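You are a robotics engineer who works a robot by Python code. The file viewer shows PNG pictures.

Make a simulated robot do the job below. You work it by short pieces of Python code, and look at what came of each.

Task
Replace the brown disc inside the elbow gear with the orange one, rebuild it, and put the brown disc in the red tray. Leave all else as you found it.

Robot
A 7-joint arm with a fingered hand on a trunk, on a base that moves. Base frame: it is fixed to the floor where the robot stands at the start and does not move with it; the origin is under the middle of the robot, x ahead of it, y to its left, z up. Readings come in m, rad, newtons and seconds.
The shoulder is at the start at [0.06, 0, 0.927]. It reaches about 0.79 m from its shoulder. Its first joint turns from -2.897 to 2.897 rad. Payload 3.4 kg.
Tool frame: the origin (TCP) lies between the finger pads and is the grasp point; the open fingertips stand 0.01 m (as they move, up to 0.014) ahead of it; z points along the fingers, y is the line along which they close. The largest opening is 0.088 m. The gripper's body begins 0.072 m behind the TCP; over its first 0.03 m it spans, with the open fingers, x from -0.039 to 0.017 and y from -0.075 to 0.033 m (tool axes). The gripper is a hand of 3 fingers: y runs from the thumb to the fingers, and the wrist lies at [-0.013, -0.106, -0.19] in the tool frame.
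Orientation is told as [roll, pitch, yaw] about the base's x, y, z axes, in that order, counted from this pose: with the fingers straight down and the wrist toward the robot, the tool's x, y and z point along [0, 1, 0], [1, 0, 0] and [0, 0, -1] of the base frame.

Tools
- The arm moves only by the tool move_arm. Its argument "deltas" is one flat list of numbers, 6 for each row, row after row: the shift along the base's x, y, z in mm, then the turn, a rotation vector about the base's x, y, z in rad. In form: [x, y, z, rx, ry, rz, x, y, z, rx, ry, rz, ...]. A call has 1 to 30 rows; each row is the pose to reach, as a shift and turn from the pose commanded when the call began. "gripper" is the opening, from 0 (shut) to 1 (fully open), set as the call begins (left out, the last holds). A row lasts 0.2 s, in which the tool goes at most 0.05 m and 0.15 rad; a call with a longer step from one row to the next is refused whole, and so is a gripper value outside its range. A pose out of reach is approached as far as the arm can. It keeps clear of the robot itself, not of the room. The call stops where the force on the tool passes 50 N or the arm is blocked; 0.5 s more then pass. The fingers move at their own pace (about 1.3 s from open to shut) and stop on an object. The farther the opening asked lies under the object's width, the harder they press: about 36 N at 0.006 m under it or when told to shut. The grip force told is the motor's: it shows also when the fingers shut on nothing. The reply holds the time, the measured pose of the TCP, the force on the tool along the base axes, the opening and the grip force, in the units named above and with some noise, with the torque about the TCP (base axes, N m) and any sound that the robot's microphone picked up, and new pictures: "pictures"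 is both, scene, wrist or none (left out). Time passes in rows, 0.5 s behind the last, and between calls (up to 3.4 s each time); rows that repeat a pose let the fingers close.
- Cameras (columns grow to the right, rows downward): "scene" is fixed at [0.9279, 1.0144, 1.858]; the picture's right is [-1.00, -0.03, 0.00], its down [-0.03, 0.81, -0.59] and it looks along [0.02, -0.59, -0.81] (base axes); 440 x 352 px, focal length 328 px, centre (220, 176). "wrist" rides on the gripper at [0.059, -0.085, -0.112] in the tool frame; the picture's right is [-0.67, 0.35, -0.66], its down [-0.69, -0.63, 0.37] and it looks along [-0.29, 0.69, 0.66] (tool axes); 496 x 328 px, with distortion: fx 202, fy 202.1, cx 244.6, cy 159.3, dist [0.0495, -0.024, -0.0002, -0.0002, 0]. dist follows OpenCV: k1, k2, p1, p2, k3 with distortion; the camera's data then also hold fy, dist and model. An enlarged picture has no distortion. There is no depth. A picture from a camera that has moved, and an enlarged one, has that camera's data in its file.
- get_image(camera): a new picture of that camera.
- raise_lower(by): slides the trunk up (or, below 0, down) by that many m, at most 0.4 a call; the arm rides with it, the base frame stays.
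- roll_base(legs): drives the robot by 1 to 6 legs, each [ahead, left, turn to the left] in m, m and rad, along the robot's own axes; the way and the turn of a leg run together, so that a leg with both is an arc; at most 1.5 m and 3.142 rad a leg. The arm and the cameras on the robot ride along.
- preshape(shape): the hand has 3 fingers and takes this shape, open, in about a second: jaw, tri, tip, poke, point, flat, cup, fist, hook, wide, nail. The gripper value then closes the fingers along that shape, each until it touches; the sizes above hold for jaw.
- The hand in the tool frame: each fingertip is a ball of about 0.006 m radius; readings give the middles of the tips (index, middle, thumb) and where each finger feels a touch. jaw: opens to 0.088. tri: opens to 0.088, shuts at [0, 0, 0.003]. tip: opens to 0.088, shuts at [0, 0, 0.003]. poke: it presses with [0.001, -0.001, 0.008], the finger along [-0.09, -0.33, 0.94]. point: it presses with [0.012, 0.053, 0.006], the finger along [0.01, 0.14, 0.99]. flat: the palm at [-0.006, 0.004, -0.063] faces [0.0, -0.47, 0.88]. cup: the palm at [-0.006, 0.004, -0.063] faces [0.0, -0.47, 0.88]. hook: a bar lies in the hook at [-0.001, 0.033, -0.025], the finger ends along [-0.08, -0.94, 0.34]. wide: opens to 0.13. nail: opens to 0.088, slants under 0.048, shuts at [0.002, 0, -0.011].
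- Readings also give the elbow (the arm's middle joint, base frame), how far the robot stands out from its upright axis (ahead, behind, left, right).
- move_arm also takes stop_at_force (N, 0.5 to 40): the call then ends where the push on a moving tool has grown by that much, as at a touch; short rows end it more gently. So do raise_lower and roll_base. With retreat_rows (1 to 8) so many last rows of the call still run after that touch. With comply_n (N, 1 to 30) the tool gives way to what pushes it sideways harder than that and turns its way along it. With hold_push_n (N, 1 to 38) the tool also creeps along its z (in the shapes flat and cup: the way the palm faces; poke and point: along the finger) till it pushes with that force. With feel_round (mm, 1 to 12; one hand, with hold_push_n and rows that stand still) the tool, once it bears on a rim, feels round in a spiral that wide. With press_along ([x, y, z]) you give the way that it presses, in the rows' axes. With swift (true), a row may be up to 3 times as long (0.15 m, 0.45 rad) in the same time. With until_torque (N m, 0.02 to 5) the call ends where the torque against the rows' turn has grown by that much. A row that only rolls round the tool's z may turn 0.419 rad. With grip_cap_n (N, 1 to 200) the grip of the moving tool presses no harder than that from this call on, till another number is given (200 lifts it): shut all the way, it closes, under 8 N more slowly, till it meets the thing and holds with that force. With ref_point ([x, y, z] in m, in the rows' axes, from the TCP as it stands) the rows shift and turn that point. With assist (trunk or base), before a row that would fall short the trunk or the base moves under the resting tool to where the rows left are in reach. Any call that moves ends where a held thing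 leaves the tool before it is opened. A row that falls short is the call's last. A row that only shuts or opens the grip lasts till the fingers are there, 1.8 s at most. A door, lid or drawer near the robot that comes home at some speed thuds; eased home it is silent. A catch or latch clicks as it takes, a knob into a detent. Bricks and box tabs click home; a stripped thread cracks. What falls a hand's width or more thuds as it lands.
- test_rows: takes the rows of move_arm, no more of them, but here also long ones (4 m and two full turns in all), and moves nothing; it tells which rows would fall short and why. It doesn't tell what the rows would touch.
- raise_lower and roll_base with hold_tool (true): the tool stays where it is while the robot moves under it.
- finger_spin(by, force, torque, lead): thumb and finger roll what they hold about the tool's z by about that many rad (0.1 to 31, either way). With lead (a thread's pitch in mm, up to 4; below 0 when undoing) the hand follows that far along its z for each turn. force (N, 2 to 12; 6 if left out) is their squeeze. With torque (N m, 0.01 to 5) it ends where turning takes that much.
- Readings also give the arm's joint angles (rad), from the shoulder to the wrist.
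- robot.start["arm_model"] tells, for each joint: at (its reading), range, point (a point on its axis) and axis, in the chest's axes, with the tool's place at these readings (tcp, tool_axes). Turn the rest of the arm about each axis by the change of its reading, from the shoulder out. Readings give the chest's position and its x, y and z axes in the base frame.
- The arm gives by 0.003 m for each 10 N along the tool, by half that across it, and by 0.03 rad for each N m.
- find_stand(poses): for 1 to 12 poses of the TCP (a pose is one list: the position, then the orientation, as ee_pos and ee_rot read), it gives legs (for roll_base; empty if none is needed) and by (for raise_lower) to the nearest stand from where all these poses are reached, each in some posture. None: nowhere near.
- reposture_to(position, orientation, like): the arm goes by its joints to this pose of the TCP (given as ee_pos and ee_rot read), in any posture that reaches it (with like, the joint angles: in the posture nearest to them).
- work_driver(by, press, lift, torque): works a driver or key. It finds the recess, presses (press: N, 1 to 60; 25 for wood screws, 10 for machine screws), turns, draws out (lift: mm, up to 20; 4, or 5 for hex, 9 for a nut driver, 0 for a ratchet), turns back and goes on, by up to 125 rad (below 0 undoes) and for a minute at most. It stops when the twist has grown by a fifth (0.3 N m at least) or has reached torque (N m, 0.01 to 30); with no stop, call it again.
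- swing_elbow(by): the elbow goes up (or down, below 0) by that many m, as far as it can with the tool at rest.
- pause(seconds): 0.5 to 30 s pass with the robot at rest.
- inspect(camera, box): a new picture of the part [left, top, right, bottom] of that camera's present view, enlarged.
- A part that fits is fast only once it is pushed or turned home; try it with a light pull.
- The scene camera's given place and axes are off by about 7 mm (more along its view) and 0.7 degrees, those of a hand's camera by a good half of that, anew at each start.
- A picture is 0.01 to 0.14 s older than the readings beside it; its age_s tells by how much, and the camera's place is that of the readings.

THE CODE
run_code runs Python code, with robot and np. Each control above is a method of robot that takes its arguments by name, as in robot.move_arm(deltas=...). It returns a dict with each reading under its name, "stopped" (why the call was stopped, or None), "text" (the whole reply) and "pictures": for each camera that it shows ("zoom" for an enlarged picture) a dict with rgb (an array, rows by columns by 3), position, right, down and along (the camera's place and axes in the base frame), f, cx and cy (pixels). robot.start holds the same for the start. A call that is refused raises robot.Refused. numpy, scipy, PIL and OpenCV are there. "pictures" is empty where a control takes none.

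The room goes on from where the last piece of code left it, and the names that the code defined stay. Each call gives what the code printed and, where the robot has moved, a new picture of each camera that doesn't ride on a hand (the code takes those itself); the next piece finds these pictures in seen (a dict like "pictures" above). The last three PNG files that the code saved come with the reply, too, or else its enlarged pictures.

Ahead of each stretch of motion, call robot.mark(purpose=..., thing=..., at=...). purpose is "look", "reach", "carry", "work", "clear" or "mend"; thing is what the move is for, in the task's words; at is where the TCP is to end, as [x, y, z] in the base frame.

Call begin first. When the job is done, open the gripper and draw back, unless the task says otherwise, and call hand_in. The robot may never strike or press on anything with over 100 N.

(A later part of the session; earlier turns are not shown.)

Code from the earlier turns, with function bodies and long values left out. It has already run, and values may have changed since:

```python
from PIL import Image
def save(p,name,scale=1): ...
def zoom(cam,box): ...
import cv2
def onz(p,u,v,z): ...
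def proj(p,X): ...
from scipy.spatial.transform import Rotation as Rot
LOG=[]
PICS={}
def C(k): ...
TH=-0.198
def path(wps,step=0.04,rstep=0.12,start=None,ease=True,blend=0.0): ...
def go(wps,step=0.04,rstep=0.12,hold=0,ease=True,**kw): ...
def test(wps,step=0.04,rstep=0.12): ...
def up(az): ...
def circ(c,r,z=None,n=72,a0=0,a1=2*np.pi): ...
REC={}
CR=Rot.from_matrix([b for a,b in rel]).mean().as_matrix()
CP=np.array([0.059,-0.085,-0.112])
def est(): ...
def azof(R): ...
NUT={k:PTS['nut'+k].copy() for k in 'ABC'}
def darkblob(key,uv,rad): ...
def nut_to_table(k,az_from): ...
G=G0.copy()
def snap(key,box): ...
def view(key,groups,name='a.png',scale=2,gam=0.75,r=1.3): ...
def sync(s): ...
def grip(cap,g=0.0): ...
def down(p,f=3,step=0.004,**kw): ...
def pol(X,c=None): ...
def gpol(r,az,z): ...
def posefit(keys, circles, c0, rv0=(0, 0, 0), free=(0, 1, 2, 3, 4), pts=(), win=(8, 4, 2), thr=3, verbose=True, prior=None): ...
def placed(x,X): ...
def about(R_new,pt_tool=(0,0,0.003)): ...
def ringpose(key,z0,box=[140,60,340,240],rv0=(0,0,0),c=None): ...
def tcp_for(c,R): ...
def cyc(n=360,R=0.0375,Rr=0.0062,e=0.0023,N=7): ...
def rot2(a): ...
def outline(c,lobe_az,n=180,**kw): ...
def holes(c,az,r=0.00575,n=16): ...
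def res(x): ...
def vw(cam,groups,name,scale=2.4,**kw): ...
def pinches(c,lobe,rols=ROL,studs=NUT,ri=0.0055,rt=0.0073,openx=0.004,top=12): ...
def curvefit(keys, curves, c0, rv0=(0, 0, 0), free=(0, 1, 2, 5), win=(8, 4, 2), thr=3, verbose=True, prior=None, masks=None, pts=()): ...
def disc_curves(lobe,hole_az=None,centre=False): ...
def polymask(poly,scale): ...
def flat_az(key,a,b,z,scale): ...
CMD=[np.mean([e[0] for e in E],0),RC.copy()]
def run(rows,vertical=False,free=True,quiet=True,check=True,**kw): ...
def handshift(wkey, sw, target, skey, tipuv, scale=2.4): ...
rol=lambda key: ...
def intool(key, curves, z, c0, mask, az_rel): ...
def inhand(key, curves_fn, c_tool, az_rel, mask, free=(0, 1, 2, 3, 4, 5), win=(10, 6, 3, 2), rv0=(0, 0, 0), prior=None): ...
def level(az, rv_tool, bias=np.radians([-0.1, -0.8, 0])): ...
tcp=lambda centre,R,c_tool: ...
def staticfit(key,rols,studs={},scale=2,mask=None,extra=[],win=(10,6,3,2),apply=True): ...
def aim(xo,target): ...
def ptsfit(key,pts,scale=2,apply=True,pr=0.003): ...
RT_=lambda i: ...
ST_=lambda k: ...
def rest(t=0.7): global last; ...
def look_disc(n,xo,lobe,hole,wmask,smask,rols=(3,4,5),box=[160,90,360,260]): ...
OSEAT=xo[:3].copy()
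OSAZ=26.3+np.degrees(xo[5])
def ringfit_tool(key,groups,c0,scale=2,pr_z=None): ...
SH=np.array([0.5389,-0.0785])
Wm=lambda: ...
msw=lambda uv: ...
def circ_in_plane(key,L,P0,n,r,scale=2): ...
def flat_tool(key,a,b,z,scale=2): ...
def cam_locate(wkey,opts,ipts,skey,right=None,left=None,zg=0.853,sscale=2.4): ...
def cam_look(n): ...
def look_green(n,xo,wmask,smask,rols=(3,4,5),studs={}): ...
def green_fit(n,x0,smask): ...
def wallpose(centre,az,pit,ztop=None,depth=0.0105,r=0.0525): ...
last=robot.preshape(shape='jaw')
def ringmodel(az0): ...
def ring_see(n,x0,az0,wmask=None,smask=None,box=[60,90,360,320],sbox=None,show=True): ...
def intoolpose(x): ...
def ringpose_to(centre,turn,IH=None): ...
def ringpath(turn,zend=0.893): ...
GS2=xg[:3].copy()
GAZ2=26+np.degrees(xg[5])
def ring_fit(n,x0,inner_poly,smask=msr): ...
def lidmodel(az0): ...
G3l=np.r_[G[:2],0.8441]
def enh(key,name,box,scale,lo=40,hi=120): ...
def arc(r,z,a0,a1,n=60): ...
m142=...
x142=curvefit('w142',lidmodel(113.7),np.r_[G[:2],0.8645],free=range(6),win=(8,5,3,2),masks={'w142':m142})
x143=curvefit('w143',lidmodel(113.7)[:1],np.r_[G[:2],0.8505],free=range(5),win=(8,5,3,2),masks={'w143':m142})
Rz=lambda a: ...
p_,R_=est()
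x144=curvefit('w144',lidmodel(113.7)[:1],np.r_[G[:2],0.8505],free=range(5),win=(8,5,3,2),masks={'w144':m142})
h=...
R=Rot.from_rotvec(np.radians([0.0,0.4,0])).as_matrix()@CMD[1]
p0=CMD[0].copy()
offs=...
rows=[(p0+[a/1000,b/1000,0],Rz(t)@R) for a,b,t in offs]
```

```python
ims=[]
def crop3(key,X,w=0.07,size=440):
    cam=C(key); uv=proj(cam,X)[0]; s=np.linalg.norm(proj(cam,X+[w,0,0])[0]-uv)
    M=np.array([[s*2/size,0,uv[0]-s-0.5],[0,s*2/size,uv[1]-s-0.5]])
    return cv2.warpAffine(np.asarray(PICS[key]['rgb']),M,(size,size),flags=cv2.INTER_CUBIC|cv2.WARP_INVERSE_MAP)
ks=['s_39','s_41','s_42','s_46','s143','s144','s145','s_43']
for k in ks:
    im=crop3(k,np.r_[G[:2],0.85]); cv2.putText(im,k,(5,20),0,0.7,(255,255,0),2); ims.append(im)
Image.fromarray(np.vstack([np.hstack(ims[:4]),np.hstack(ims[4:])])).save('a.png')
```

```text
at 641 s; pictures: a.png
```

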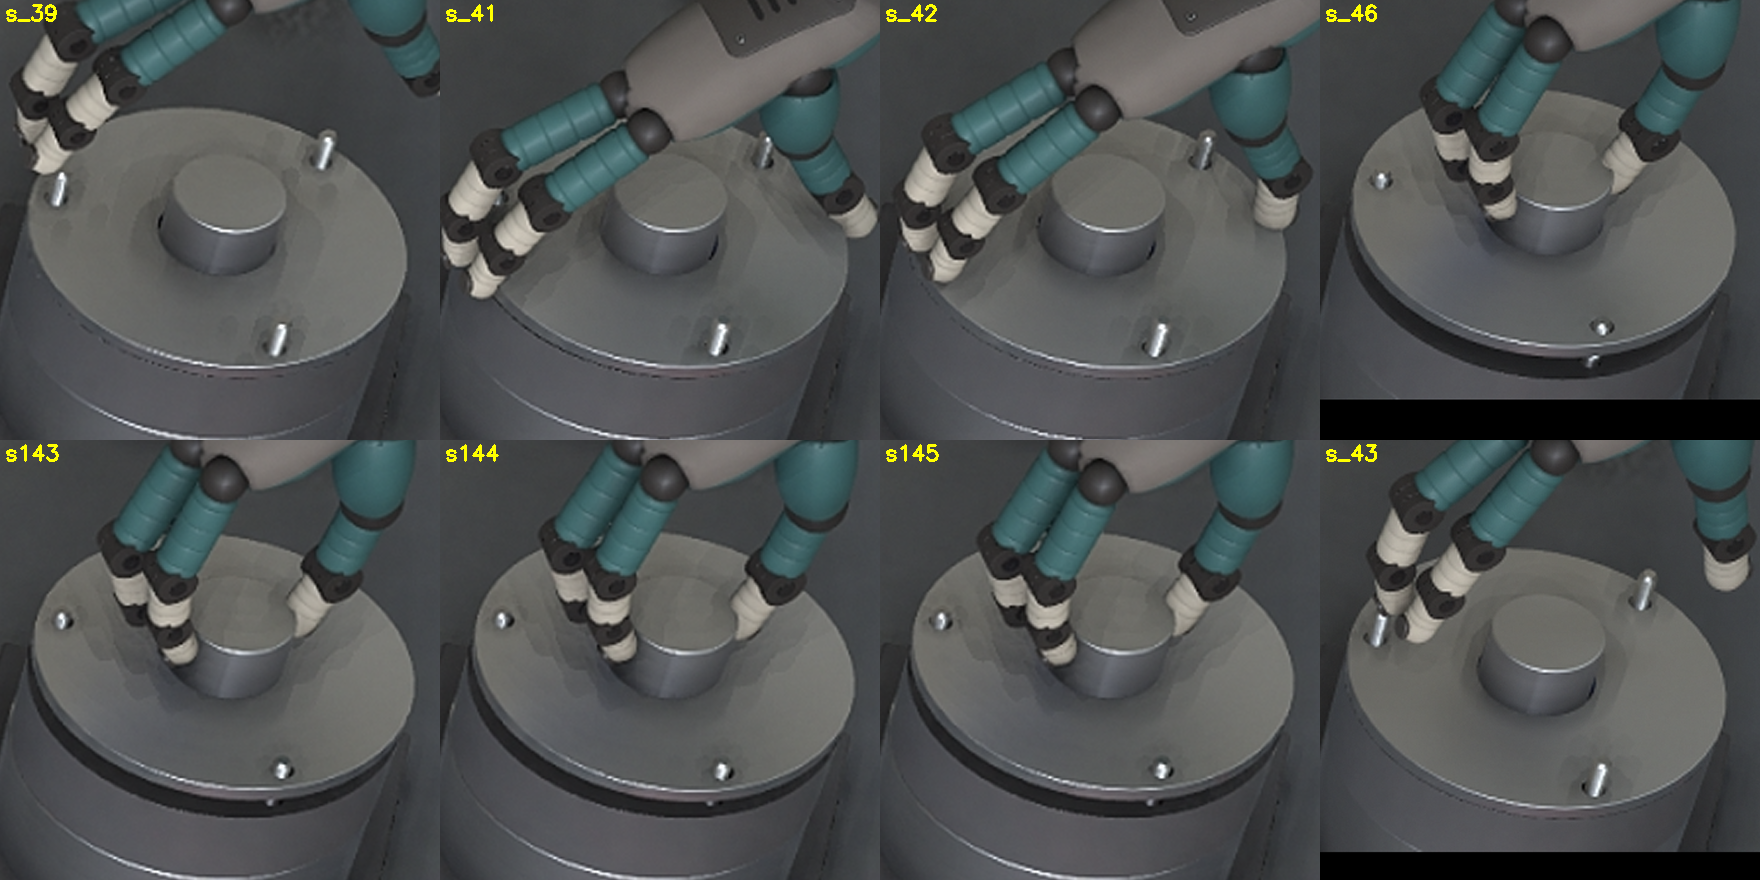

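```python
for k,zt,zl in [('s_39',0.8625,0.8441),('s_41',0.8625,0.8441),('s_42',0.8625,0.8441),('s_43',0.8625,0.8441),('s_46',0.8743,0.8553),('s143',0.8695,0.8505),('s144',0.8695,0.8505),('s145',0.8695,0.8505)]:
    h=curvefit(k,[arc(0.0175,0,70,190,40)],np.r_[G[:2],zt],free=(0,2),win=(4,3,2),verbose=False)
    l=curvefit(k,[arc(0.0599,0,-10,200,90),arc(0.0599,0,270,290,10)],np.r_[G[:2],zl],free=(0,2,3,4),win=(3,2),verbose=False)
    print(k,'hub',((h[:3]-np.r_[G[:2],0.8625])*1000).round(2),'lid',((l[:3]-G3l)*1000).round(2),np.degrees(l[3:]).round(2))
ims=[]
for k in ['s_43','s143','s144','s145']:
    im=crop3(k,np.r_[G[:2],0.86],w=0.035,size=440); cv2.putText(im,k,(5,20),0,0.7,(255,255,0),2); ims.append(im)
Image.fromarray(np.hstack(ims)).save('a.png')
```

```text
s_39 hub [-0.45  0.   -1.74] lid [-0.22  0.   -0.46] [-0.19 -0.1   0.  ]
s_41 hub [-0.42  0.   -1.4 ] lid [-0.66  0.   -0.22] [-0.42 -0.08  0.  ]
s_42 hub [ 0.01  0.   -1.39] lid [-0.01  0.   -0.47] [-0.53  0.    0.  ]
s_43 hub [-0.02  0.   -1.38] lid [ 0.01  0.   -0.64] [-0.31 -0.28  0.  ]
s_46 hub [-0.58  0.    8.93] lid [-0.23  0.    9.92] [-0.42 -0.46  0.  ]
s143 hub [-1.98  0.    6.17] lid [-0.77  0.    6.62] [ 0.46 -0.41  0.  ]
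s144 hub [-2.47  0.    6.13] lid [-0.79  0.    6.68] [-0.24 -0.59  0.  ]
s145 hub [-1.45  0.    6.26] lid [-0.41  0.    6.8 ] [ 0.23 -0.    0.  ]
at 641 s; pictures: a.png
```

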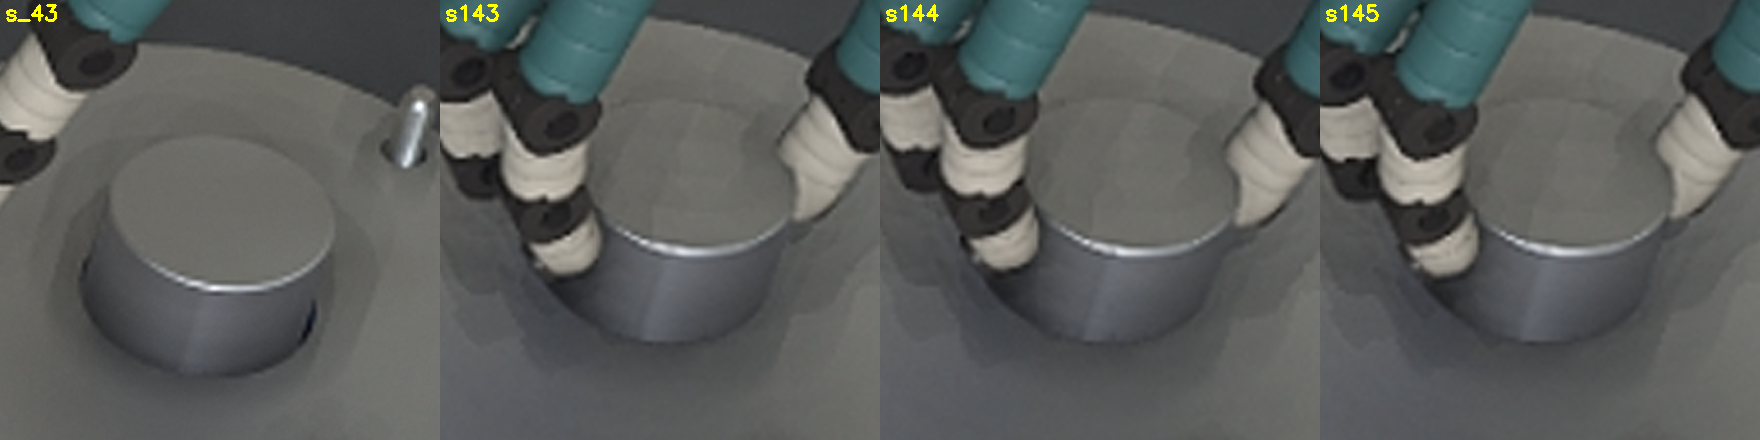

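```python
R=Rz(-0.3)@CMD[1]; p0=CMD[0].copy()
offs=[(0.4,0,1),(0.8,0,1.5),(1.2,0,0),(1.5,0,-1.5),(1.8,0,-1.5),(2.0,0,0),(2.2,0,1.5),(2.2,0,1.5),(2.0,0,0),(1.8,0,0),(1.7,0,0),(1.7,0,0)]
rows=[(p0+[a/1000,b/1000,0],Rz(t)@R) for a,b,t in offs]
run(rows,free=False,hold_push_n=3); print([l for l in last['text'].split('\n') if not l.startswith(('joint','elbow','chest','trunk','robot x','stands'))])
def hubcheck(n,zt=None):
    k='s%d'%n; snap('w%d'%n,[80,130,300,310]); PICS[k]=zoom('scene',[290,85,345,135])
    enh('w%d'%n,'a.png',(0,0,496,324),2.5,20,160); save(PICS[k],'b.png',2.5)
    zt=zt or CMD[0][2]+0.003
    h=curvefit(k,[arc(0.0175,0,70,190,40)],np.r_[G[:2],zt],free=(0,2),win=(5,3,2),verbose=False)
    l=curvefit(k,[arc(0.0599,0,-10,200,90),arc(0.0599,0,270,290,10)],np.r_[G[:2],max(h[2]-0.018,0.8437)],free=(0,2,3,4),win=(3,2),verbose=False)
    print(k,'hub',((h[:3]-np.r_[G[:2],0.8625])*1000).round(2),'lid',((l[:3]-G3l)*1000).round(2),np.degrees(l[3:]).round(2))
hubcheck(146)
```

```text
t 643.6 F [-0.8, -1.9, 0.6] w 0.0263 f 15.9 at [ 0.5407 -0.078   0.8599] dev [ 0.  -0.6 -6.6]  []
['time: 643.6', 'ee_pos: [0.54, -0.0789, 0.8591]', 'ee_rot: [0.025, -0.002, 0.23]', 'force: [-0.8, -1.9, 0.6]', 'torque: [-0.02, 0.01, -0.05]', 'grip_width: 0.0263', 'finger_force: 15.9', 'shape: jaw', 'fingertips: [[0.0053, 0.0202, 0.003], [-0.0089, 0.0178, 0.003], [-0.0005, -0.0218, 0.001]]', 'touch: [[0.0036, 0.0167, 0.0031], [-0.0082, 0.0155, 0.0031], [-0.0002, -0.0181, 0.0014]]', 'stops so far: 1, the hardest at 76 N']
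s146 hub [ 0.07  0.   -0.44] lid [0.05 0.   0.44] [-0.72  0.29  0.  ]
at 644 s; pictures: scene, a.png, b.png
```

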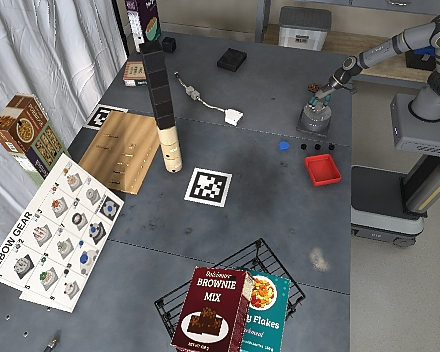

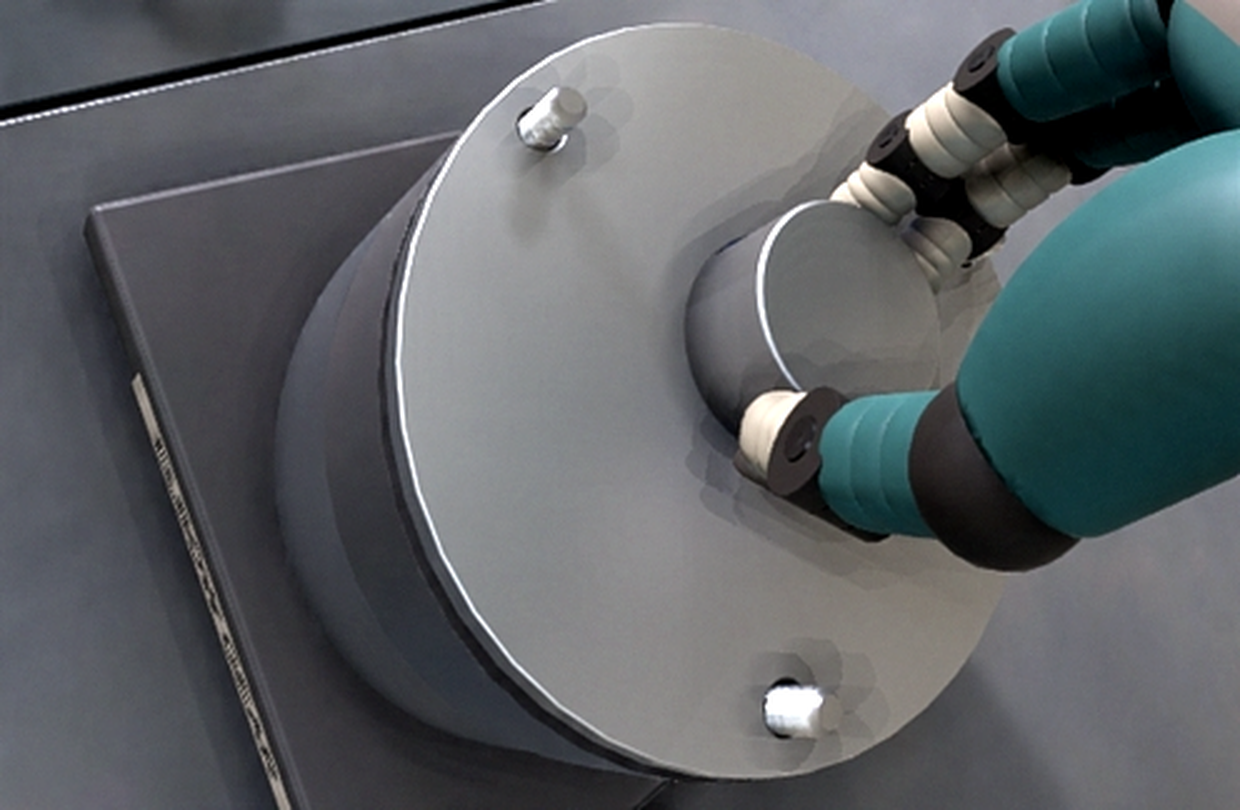

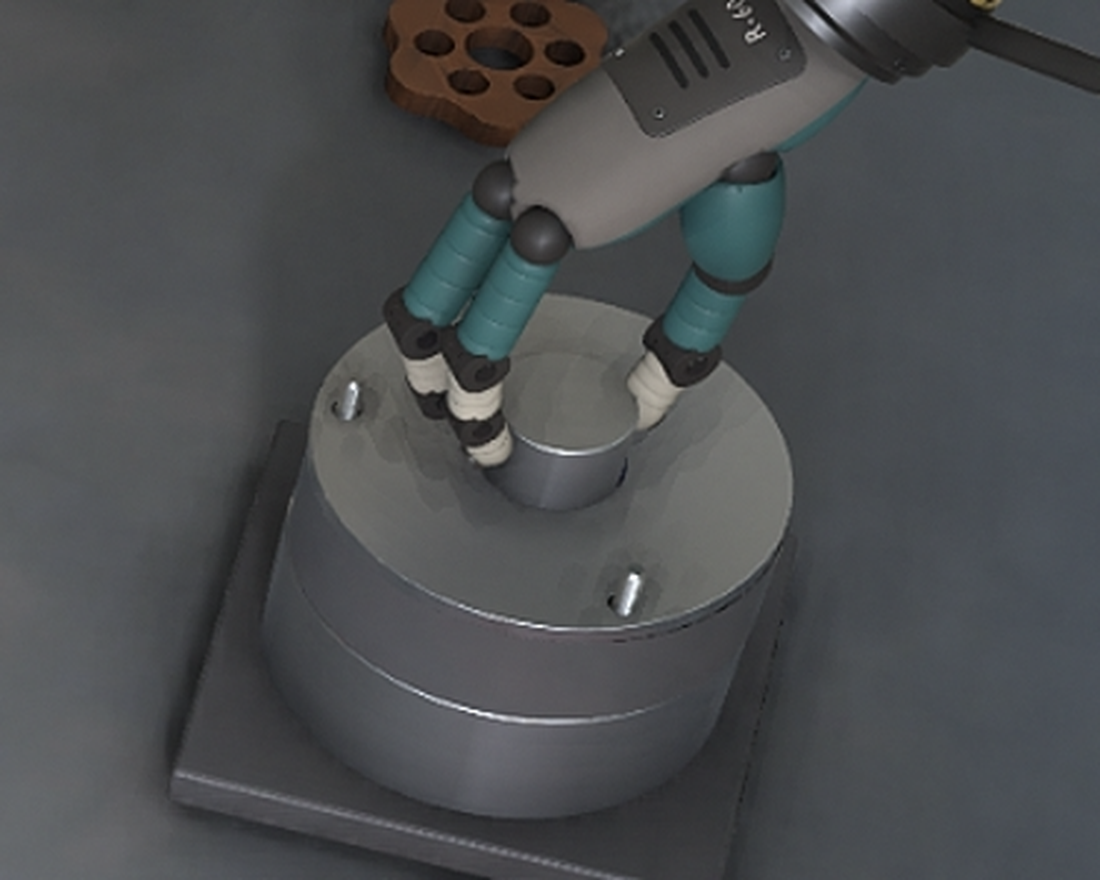

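```python
R=CMD[1].copy(); p0=CMD[0].copy()
rows=[(p0+[-0.0002,-0.0004,0],R)]+[(p0+[-0.0004,-0.0008,0],R)]*4
run(rows,free=False,hold_push_n=6); print([l for l in last['text'].split('\n') if not l.startswith(('joint','elbow','chest','trunk','robot x','stands'))])
hubcheck(147)
```

```text
t 645.0 F [-0.7, 0.5, 5.8] w 0.0242 f 15.8 at [ 0.5407 -0.0786  0.8579] dev [ 0.3  0.3 -2. ]  ['mean force: [0.18, -0.52, 2.92]']
['time: 645.0', 'ee_pos: [0.5393, -0.0789, 0.8571]', 'ee_rot: [0.023, -0.006, 0.229]', 'force: [-0.7, 0.5, 5.8]', 'mean force: [0.18, -0.52, 2.92]', 'torque: [0.0, -0.04, 0.04]', 'grip_width: 0.0242', 'finger_force: 15.8', 'shape: jaw', 'fingertips: [[0.004, 0.0172, 0.0029], [-0.0098, 0.0169, 0.0035], [-0.0001, -0.017, 0.002]]', 'touch: [[0.005, 0.0171, 0.004], [-0.0059, 0.0149, 0.0088], [-0.001, -0.0181, 0.002]]', 'stops so far: 1, the hardest at 76 N']
s147 hub [ 0.18  0.   -2.27] lid [-0.37  0.   -0.87] [ 0.04 -0.02  0.  ]
at 645 s; pictures: scene, a.png, b.png
```

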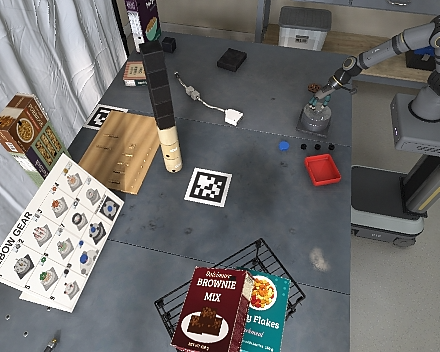

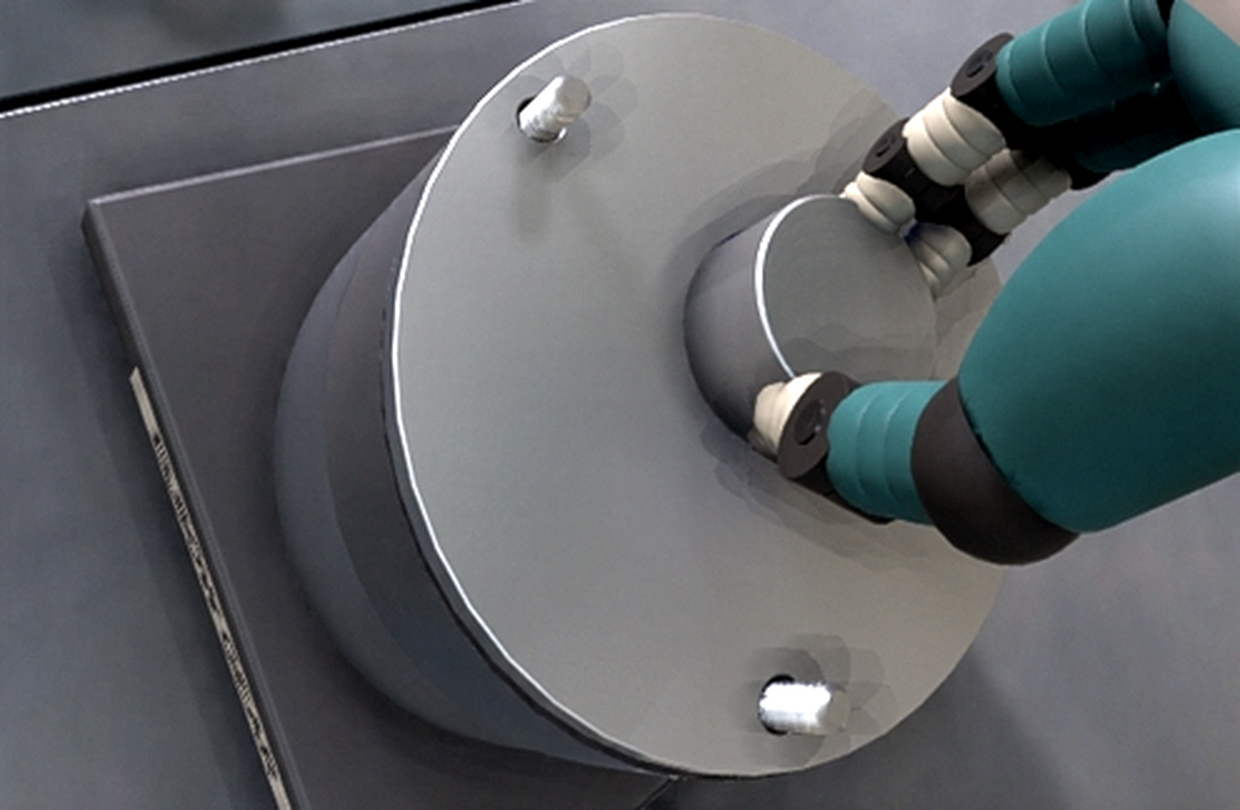

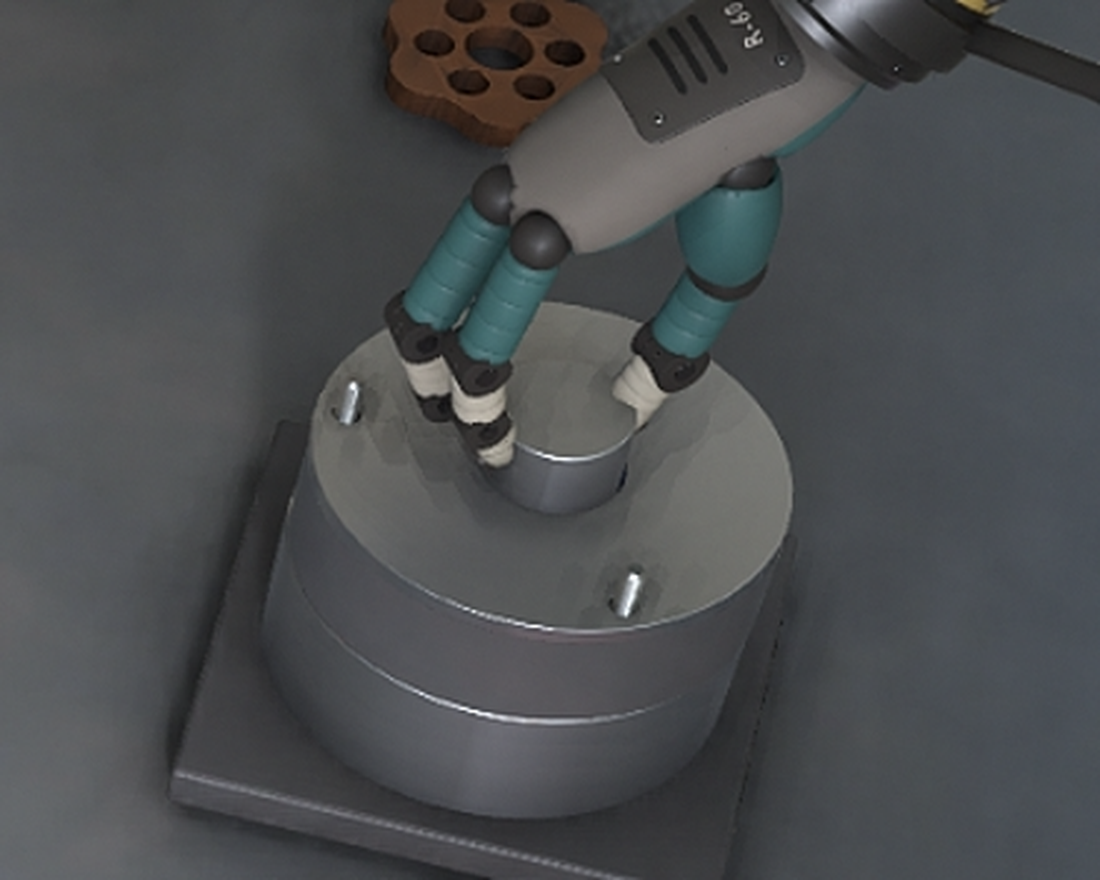

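```python
for i,l in enumerate(LOG[:95]):
    t=l['text'].split('\n'); g=lambda s:[x for x in t if x.startswith(s)]
    sh=g('shape'); 
    if l['time']<270: print(i,l['time'],np.array(l['ee_pos']),'yaw',round(np.degrees(l['ee_rot'][2]-TH)),'F',l['force'],'T',l['torque'][2],'w',l['grip_width'],'f',l['finger_force'],sh[0][7:] if sh else '',(l['stopped'] or '')[:30],g('heard'))
```

```text
0 2.3 [ 0.2206 -0.2345  1.1671] yaw 11 F [-0.1, -0.1, -0.3] T -0.02 w 0.0874 f 0.1 jaw  []
1 5.5 [0.336  0.2398 1.1665] yaw 0 F [-1.4, -0.5, -0.2] T 0.01 w 0.0874 f 0.0 jaw  []
2 8.4 [0.748  0.1592 1.168 ] yaw 0 F [-0.1, 0.0, -0.5] T 0.01 w 0.0874 f 0.0 jaw  []
3 10.0 [0.7477 0.1592 1.168 ] yaw 0 F [-0.5, 0.0, -0.9] T -0.01 w 0.0 f 0.1 point  []
4 14.8 [1.1631 0.3226 0.973 ] yaw -11 F [0.9, 0.2, -0.4] T 0.0 w 0.0805 f 0.0 point  []
5 15.3 [1.1631 0.3226 0.9732] yaw -11 F [-0.3, -0.4, -0.1] T 0.01 w 0.0805 f 0.1 point  []
6 17.1 [1.0812 0.3546 1.0193] yaw -30 F [1.0, -0.7, 0.3] T 0.01 w 0.0805 f 0.0 point  []
7 18.2 [1.0822 0.3541 0.971 ] yaw -30 F [0.1, 0.2, 0.4] T 0.0 w 0.0805 f 0.0 point  []
8 21.3 [1.3255 0.2776 0.7857] yaw -30 F [0.3, 0.6, -0.7] T 0.0 w 0.0805 f 0.1 point  []
9 23.9 [1.0797 0.3666 0.9731] yaw -10 F [0.4, 0.3, -0.3] T -0.01 w 0.0805 f 0.0 point  []
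10 27.6 [1.1417 0.3573 0.9403] yaw -10 F [0.1, -0.1, 0.0] T 0.02 w 0.0805 f 0.0 point  []
11 29.9 [1.3266 0.2642 0.7832] yaw -10 F [-0.7, -0.6, 1.2] T 0.02 w 0.0805 f 0.1 point  []
12 31.3 [1.339  0.2617 0.7654] yaw -10 F [0.9, 0.0, 0.0] T -0.01 w 0.0805 f 0.0 point  []
13 33.3 [1.313  0.2662 0.7697] yaw -10 F [-0.2, 0.1, 0.5] T 0.03 w 0.0805 f 0.1 point  []
14 34.6 [1.3097 0.2672 0.8002] yaw -10 F [-0.6, -0.4, -0.6] T 0.0 w 0.0805 f 0.0 point  []
15 37.4 [1.3468 0.2649 0.8201] yaw -61 F [-0.2, 0.2, 0.1] T -0.02 w 0.0805 f 0.1 point  []
16 38.3 [1.3468 0.2651 0.8204] yaw -61 F [1.2, -0.3, -0.5] T -0.02 w 0.0768 f 0.0 tip  []
17 39.8 [1.3584 0.2608 0.796 ] yaw -61 F [-0.7, 0.6, 0.8] T 0.05 w 0.0825 f 0.1 tip  []
18 41.4 [1.3608 0.2575 0.7845] yaw -61 F [1.1, 0.4, -0.3] T -0.01 w 0.0825 f 0.0 tip  []
19 42.0 [1.3635 0.2603 0.7838] yaw -61 F [0.4, 0.0, 0.8] T 0.0 w 0.0825 f 0.0 tip  []
20 43.6 [1.3635 0.2601 0.7838] yaw -61 F [0.2, -0.1, -0.7] T -0.01 w 0.0627 f 12.2 tip  []
21 45.1 [1.3545 0.2632 0.806 ] yaw -61 F [-0.8, 0.8, -0.7] T 0.02 w 0.0627 f 11.8 tip  []
22 47.3 [1.2418 0.3584 0.9044] yaw -61 F [-1.1, -0.8, 0.0] T -0.02 w 0.0624 f 11.9 tip  []
23 52.5 [ 0.6893 -0.1204  0.9044] yaw -60 F [0.7, 0.3, 0.1] T -0.01 w 0.0624 f 12.0 tip  []
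24 54.9 [ 0.618  -0.2979  0.7862] yaw -61 F [-0.2, -0.1, 0.3] T -0.01 w 0.0619 f 12.0 tip  []
25 57.2 [ 0.618  -0.2978  0.7704] yaw -61 F [-0.1, -0.5, 1.8] T -0.01 w 0.0619 f 12.1 tip stopped in row 8: the force on []
26 58.7 [ 0.6125 -0.2977  0.7891] yaw -61 F [0.1, -0.7, -0.3] T -0.02 w 0.0838 f 0.1 tip  []
27 62.4 [ 0.5361 -0.0796  0.8928] yaw 24 F [0.1, 0.9, -0.1] T 0.0 w 0.0633 f 0.1 tip  []
28 63.8 [ 0.5366 -0.0807  0.863 ] yaw 24 F [0.0, -0.1, -0.2] T 0.05 w 0.0538 f 0.0 tip  []
29 65.2 [ 0.5366 -0.0802  0.8627] yaw 24 F [0.3, -0.9, -0.4] T -0.04 w 0.038 f 19.8 tip  []
30 67.2 [ 0.5388 -0.0809  0.8826] yaw 24 F [-0.2, 0.2, 0.0] T 0.01 w 0.035 f 20.1 tip  ['heard: pop']
31 69.6 [0.6855 0.0616 0.7777] yaw 24 F [0.0, -0.9, -0.1] T 0.01 w 0.0349 f 19.8 tip  []
32 71.0 [0.6867 0.0621 0.7723] yaw 24 F [0.4, -0.7, 1.0] T -0.03 w 0.0348 f 19.6 tip stopped in row 5: the force on []
33 73.5 [0.6867 0.0615 0.8008] yaw 24 F [-0.8, -0.8, 0.5] T 0.01 w 0.0535 f 0.1 tip  []
34 75.4 [ 0.5251 -0.0292  0.879 ] yaw 24 F [0.0, 0.6, -0.6] T 0.0 w 0.0385 f 0.0 tip  []
35 76.3 [ 0.5254 -0.0279  0.865 ] yaw 24 F [0.1, -0.7, -0.9] T -0.05 w 0.0386 f 0.1 tip  []
36 77.1 [ 0.529  -0.0294  0.857 ] yaw 24 F [-0.4, -0.5, -0.7] T 0.02 w 0.0386 f 0.0 tip  []
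37 122.6 [ 0.5282 -0.0266  0.8611] yaw 83 F [-0.8, -0.2, 0.6] T -0.02 w 0.0324 f 0.0 tip  []
38 177.8 [ 0.526  -0.0265  0.8704] yaw 139 F [-1.7, 0.0, -0.9] T -0.02 w 0.0054 f 3.8 tip the grip shut on nothing []
39 180.9 [ 0.5274 -0.0277  0.8614] yaw 10 F [-0.4, -0.4, -0.8] T -0.01 w 0.0343 f 0.0 tip  []
40 181.5 [ 0.5276 -0.0275  0.8575] yaw 10 F [0.5, -0.3, 0.0] T -0.01 w 0.0343 f 0.1 tip  []
41 185.4 [ 0.527  -0.0301  0.8596] yaw 190 F [2.8, -3.1, 0.3] T -0.03 w 0.0211 f 8.4 tip  []
42 186.5 [ 0.5285 -0.0319  0.8587] yaw 190 F [1.3, -2.0, -0.5] T -0.02 w 0.0201 f 7.8 tip stopped in row 3: the force on []
43 189.8 [ 0.5259 -0.0279  0.8608] yaw 10 F [-0.2, 0.5, -0.3] T -0.01 w 0.0342 f 0.1 tip  []
44 194.1 [ 0.5267 -0.0286  0.8607] yaw 190 F [3.5, -1.7, 1.3] T -0.05 w 0.0203 f 7.9 tip  []
45 195.4 [ 0.5274 -0.0276  0.8609] yaw 190 F [3.2, -1.5, -0.6] T -0.06 w 0.0201 f 8.2 tip stopped in row 3: the force on []
46 198.4 [ 0.5266 -0.0277  0.8649] yaw 10 F [-0.2, 0.6, -0.6] T 0.02 w 0.0339 f 0.1 tip  []
47 202.8 [ 0.5264 -0.0279  0.8639] yaw 190 F [0.6, 1.2, 1.3] T -0.02 w 0.0216 f 7.9 tip  []
48 204.0 [ 0.5266 -0.0279  0.8643] yaw 190 F [1.6, 0.4, -0.7] T 0.01 w 0.0217 f 8.0 tip stopped in row 3: the force on []
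49 207.2 [ 0.5266 -0.0277  0.8632] yaw 10 F [0.6, 0.3, -0.2] T -0.04 w 0.0346 f 0.0 tip  []
50 211.5 [ 0.5276 -0.0272  0.8626] yaw 190 F [3.6, 0.3, 2.2] T -0.01 w 0.0231 f 8.0 tip  []
51 212.6 [ 0.5286 -0.0272  0.8627] yaw 191 F [2.1, 2.0, -1.5] T -0.02 w 0.0225 f 8.2 tip stopped in row 3: the force on []
52 215.7 [ 0.5271 -0.0291  0.8608] yaw 10 F [-0.4, -1.0, 0.0] T 0.02 w 0.0333 f 0.1 tip  []
53 219.8 [ 0.5268 -0.0273  0.861 ] yaw 190 F [0.8, 0.4, -0.3] T 0.0 w 0.0207 f 8.1 tip  []
54 222.9 [ 0.5268 -0.0297  0.8639] yaw 10 F [0.1, -1.1, 0.0] T -0.01 w 0.0334 f 0.1 tip  []
55 226.8 [ 0.5261 -0.0276  0.8637] yaw 190 F [0.3, 2.4, 2.1] T -0.02 w 0.0201 f 7.9 tip  []
56 228.6 [ 0.5278 -0.0284  0.8856] yaw 190 F [-0.1, -0.2, 0.0] T -0.01 w 0.0195 f 8.0 tip  []
57 233.7 [0.6032 0.0658 0.7845] yaw 24 F [0.4, -0.2, -0.3] T -0.01 w 0.0195 f 8.5 tip  []
58 235.4 [0.6051 0.0645 0.7758] yaw 24 F [-0.4, -0.7, 0.7] T -0.01 w 0.0217 f 7.9 tip stopped in row 6: the force on []
59 237.6 [0.606  0.065  0.8063] yaw 24 F [0.0, 0.1, 0.2] T -0.01 w 0.0346 f 0.0 tip  []
60 240.3 [ 0.4986 -0.1135  0.8766] yaw 10 F [-0.5, 0.2, -0.1] T -0.01 w 0.0346 f 0.1 tip  []
61 241.2 [ 0.4991 -0.1159  0.8559] yaw 10 F [0.8, 0.4, 0.9] T -0.01 w 0.0346 f 0.0 tip  []
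62 245.4 [ 0.5002 -0.1112  0.8555] yaw 190 F [-0.2, 6.7, 2.1] T -0.04 w 0.0172 f 15.1 tip  []
63 249.7 [ 0.4998 -0.1142  0.8564] yaw 10 F [0.1, -0.9, 0.6] T 0.0 w 0.0325 f 0.0 tip  []
64 254.0 [ 0.5002 -0.1134  0.8559] yaw 190 F [0.9, 0.3, 0.5] T 0.0 w 0.0207 f 4.1 tip  []
65 256.8 [ 0.5004 -0.1144  0.8589] yaw 10 F [0.4, 0.2, 0.0] T 0.0 w 0.0331 f 0.0 tip  []
66 261.1 [ 0.5008 -0.1143  0.8586] yaw 190 F [0.0, 1.7, 1.0] T -0.01 w 0.0212 f 7.8 tip  []
67 264.1 [ 0.4979 -0.1142  0.8565] yaw 10 F [0.7, -0.3, -0.7] T 0.03 w 0.0349 f 0.0 tip  []
68 268.3 [ 0.5001 -0.1144  0.8567] yaw 190 F [0.4, 0.8, 1.7] T -0.03 w 0.0192 f 8.1 tip  []
at 645 s; pictures: none, as the robot has not moved
```

```python
PICS['s148']=zoom('scene',[274,132,340,160]); save(PICS['s148'],'a.png',3)
NT={}
for k,uv in {'B':(72,59),'C':(337,50),'A':(530,42)}.items():
    X=onz(C('w135'),uv[0]/2.5,uv[1]/2.5,0.778); print(k,X,REC['nut'+k])
for k,uv in {'B':(200,83),'C':(398,28)}.items():
    X=onz(C('w141'),uv[0]/2.5,uv[1]/2.5,0.778); print(k,X)
print(C('s148')['rgb'].shape)
```

```text
B [0.4828 0.0684 0.778 ] [0.4834 0.0711 0.7763]
C [0.543  0.0683 0.778 ] [0.5442 0.0692 0.7741]
A [0.6036 0.0688 0.778 ] [0.6048 0.0672 0.7784]
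B [0.5409 0.0682 0.778 ]
C [0.6015 0.068  0.778 ]
(352, 440, 3)
at 645 s; pictures: a.png
```

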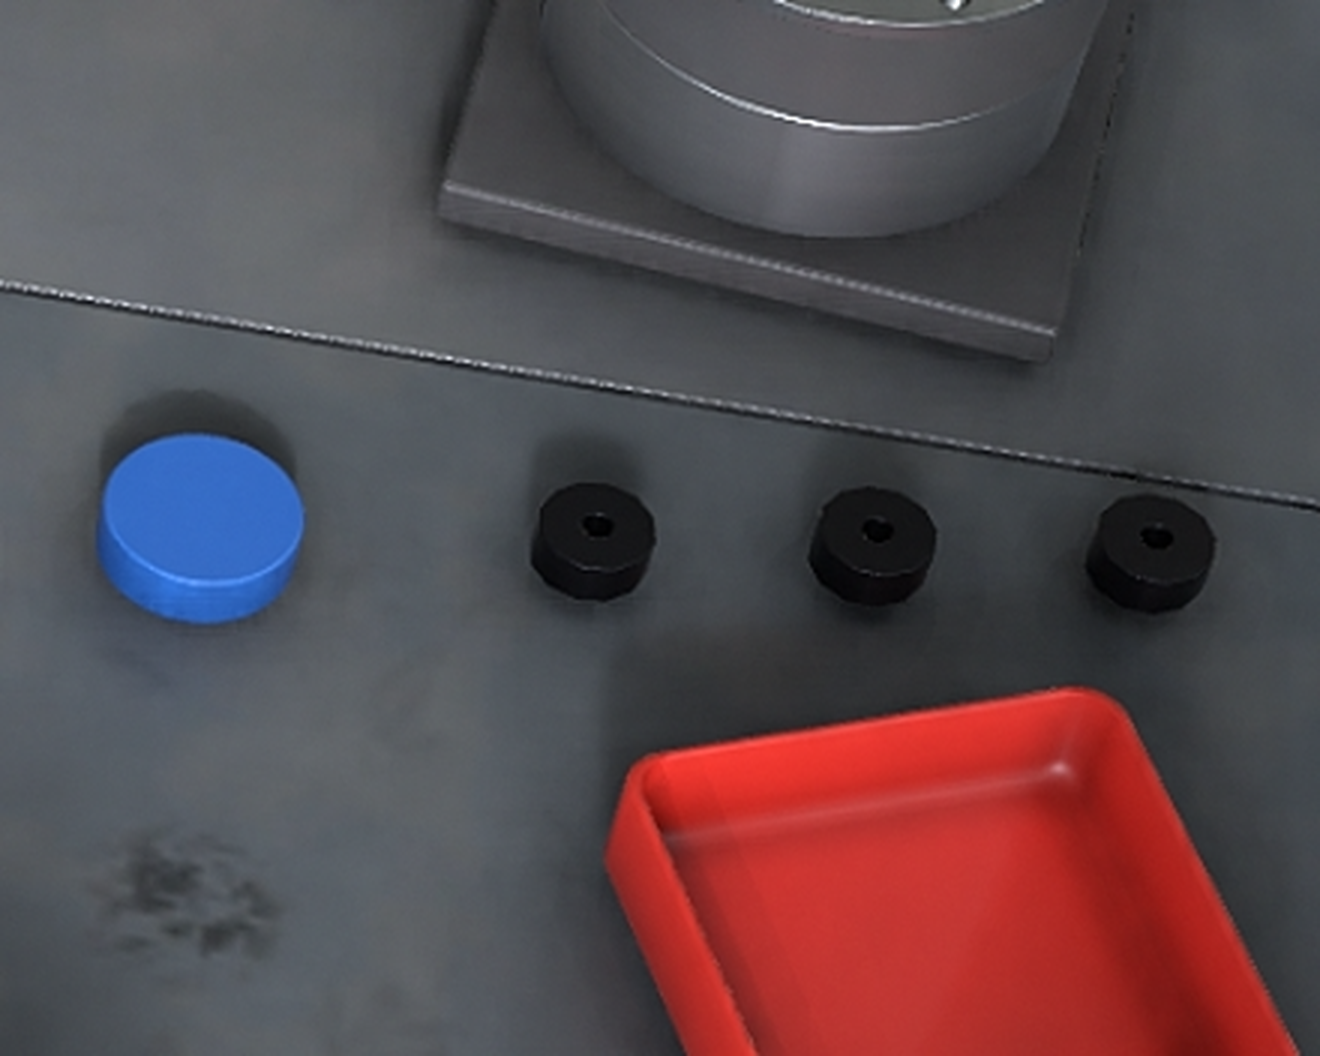

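```python
for k,uv in {'A':(597,525),'C':(878,529),'B':(1157,537)}.items():
    a=darkblob('s148',(uv[0]/3,uv[1]/3),9); NT[k]=onz(C('s148'),a[0],a[1],0.7778); print(k,NT[k])
print('cap',onz(C('s148'),203/3,507/3,0.774))
p0=CMD[0].copy()
for az in (100,70):
    pa=np.r_[NT['A'][:2],0.7758]
    r=test([(p0+[0,0,0.025],CMD[1]),(np.r_[pa[:2]*0.7+p0[:2]*0.3,0.87],up(az-20)),(pa+[0,0,0.03],up(az)),(pa,up(az)),(pa+[0,0,0.06],up(az+20)),(np.r_[NUT['A'][:2],0.885],up(190))],0.05,0.2)
```

```text
A [0.6023 0.0694 0.7778]
C [0.5419 0.0691 0.7778]
B [0.482  0.0695 0.7778]
cap [0.6869 0.0626 0.774 ]
17 every row is in reach
fingertips at the last pose, as now bent (base frame): [[0.509, -0.032, 0.878], [0.51, -0.018, 0.878], [0.544, -0.029, 0.879]]
17 every row is in reach
fingertips at the last pose, as now bent (base frame): [[0.509, -0.032, 0.878], [0.51, -0.018, 0.878], [0.544, -0.029, 0.879]]
at 645 s; pictures: scene
```

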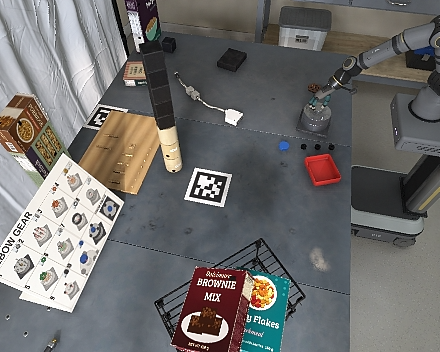

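```python
robot.mark(purpose='clear',thing='output hub with the lid',at=[0.5407,-0.0786,0.885])
p0=CMD[0].copy(); R=CMD[1].copy(); pa=np.r_[NT['A'][:2]+[0.0003,-0.0005],0.7757]
run([(p0+[0,0,0.0008],R),(p0+[0,0,0.0015],R),(p0+[0,0,0.005],R),(p0+[0,0,0.015],R),(p0+[0.001,0.003,0.028],R)],gripper=0.58,free=False)
robot.mark(purpose='reach',thing='first thumb nut',at=[float(v) for v in pa])
go([(np.array([0.565,-0.01,0.89]),up(33)),(np.r_[pa[:2]-[0.005,0.012],0.85],up(45)),(pa+[0,0,0.045],up(45))],0.04,gripper=0.9)
last=robot.preshape(shape='tip'); print(last['fingertips'])
hubcheck(148,0.8612)
snap('w148',[0,0,496,328]); view('w148',[circ(NT[k],0.013,n=24) for k in 'ABC'],'a.png',2,r=1)
```

```text
t 648.7 F [-0.1, 0.4, -1.2] w 0.0516 f 0.1 at [ 0.5429 -0.0756  0.8823] dev [ 1.3  0.  -3.6]  []
  t 650.3 F [-0.2, -0.4, -0.3] w 0.08 f 0.1 at [0.6026 0.0683 0.8164] dev [ 0.  -0.5 -4.3]  []
[[0.0014, 0.0474, 0.0021], [-0.0067, -0.0029, -0.0378], [0.0004, -0.0508, 0.0007]]
s148 hub [-0.12  0.   -1.35] lid [-0.31  0.   -0.61] [-0.2  -0.35  0.  ]
at 651 s; pictures: scene, b.png, a.png
```

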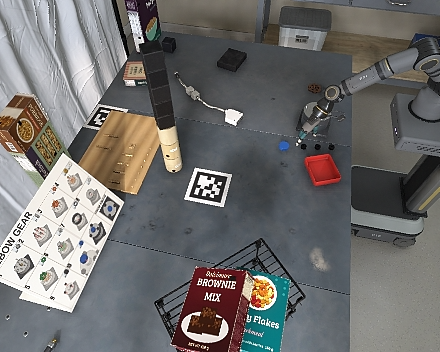

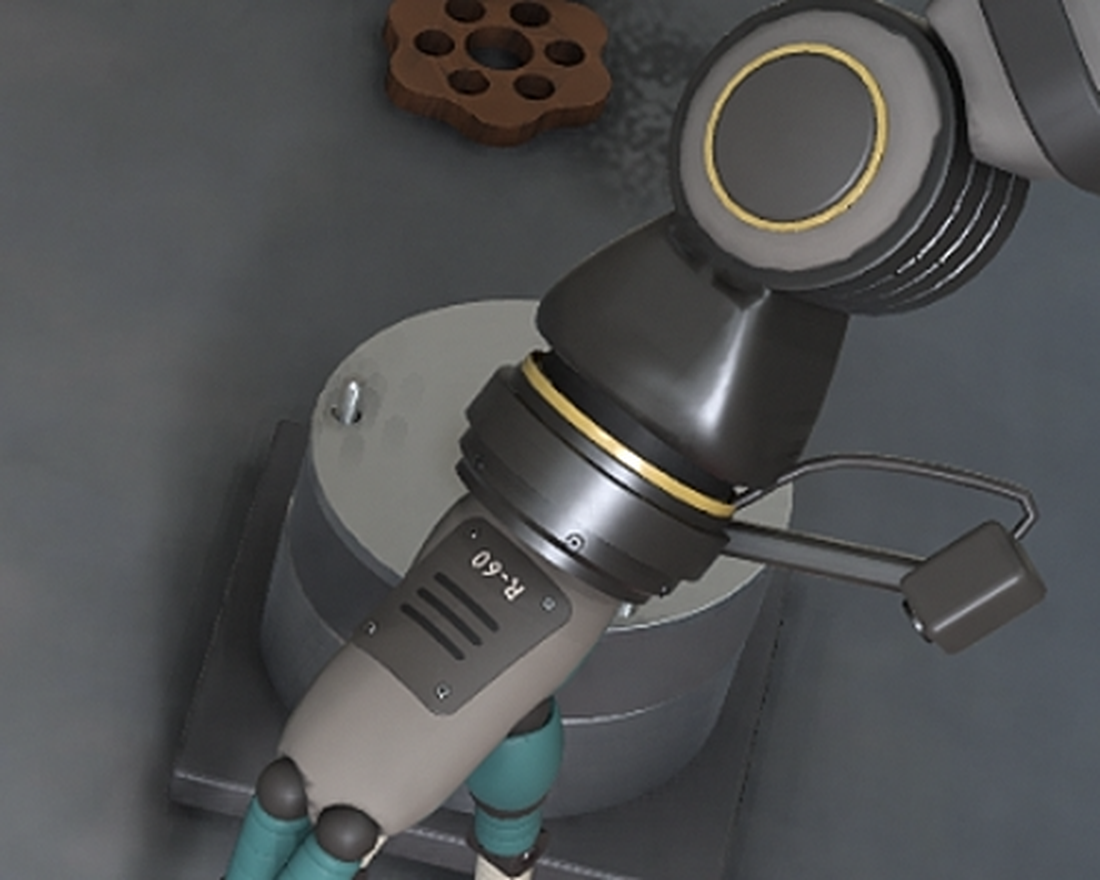

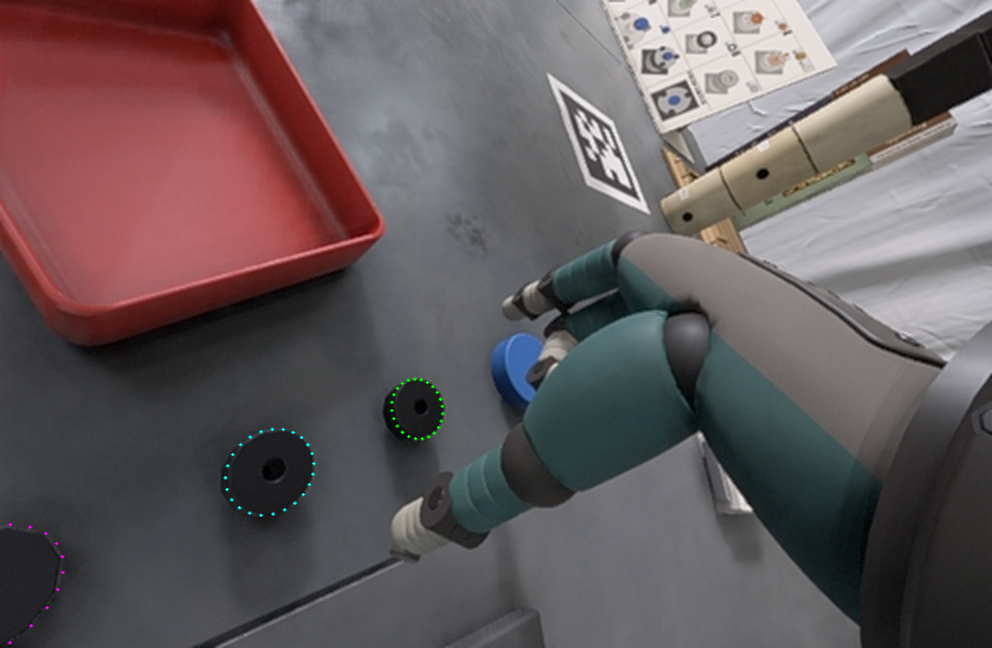

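```python
NB=[170,140,310,240]
def nutin(key,guess,show='a.png'):
    # nut top centre in the tool frame from the wrist picture (rim and hole)
    R=up(0); q=dict(PICS[key]); q['position']=R@CP; q['right'],q['down'],q['along']=(R@CR).T; PICS['w_t']=q
    im=(np.asarray(q['rgb'])/255.)**0.55*255; im=np.array(Image.fromarray(im.astype(np.uint8)).resize((1240,810),Image.LANCZOS))
    cam=C('w_t'); c=R@np.array(guess)
    for X,col in [(circ(c,0.0128,n=36),(0,255,0)),(circ(c,0.0033,n=12),(255,0,255)),(circ(c-[0,0,0.010],0.0128,n=36),(0,255,255))]:
        for u,v in proj(cam,X)*2.5: cv2.circle(im,(int(round(u)),int(round(v))),2,col,-1)
    Image.fromarray(im).save(show); print('expected centre',(proj(cam,c)[0]*2.5).round(1))
X=onz(C('w148'),420/2,407/2,0.7778); print(X-NT['A'], est()[0]-CMD[0])
pa=np.r_[(NT['A'][:2]+X[:2])/2,0.7757]
R=up(45)
rows=path([(pa+[0,0,0.022],R),(pa+[0,0,0.008],R)],0.012,ease=False)+[(pa+[0,0,0.004],R),(pa+[0,0,0.001],R),(pa,R)]
run(rows,gripper=0.43)
snap('w149',NB); nutin('w149',(0,0,-0.0021))
PICS['s149']=zoom('scene',[285,128,325,160]); view('s149',[circ(NT['A'],0.013,n=24)],'b.png',2,r=1)
```

```text
[0.001  0.0002 0.    ] [-0.0001 -0.0004 -0.0019]
  t 653.0 F [-1.0, 0.1, -0.6] w 0.038 f 0.1 at [0.6028 0.0686 0.7749] dev [-0.  -0.9 -0.8]  []
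expected centre [643.1 460. ]
at 653 s; pictures: scene, a.png, b.png
```

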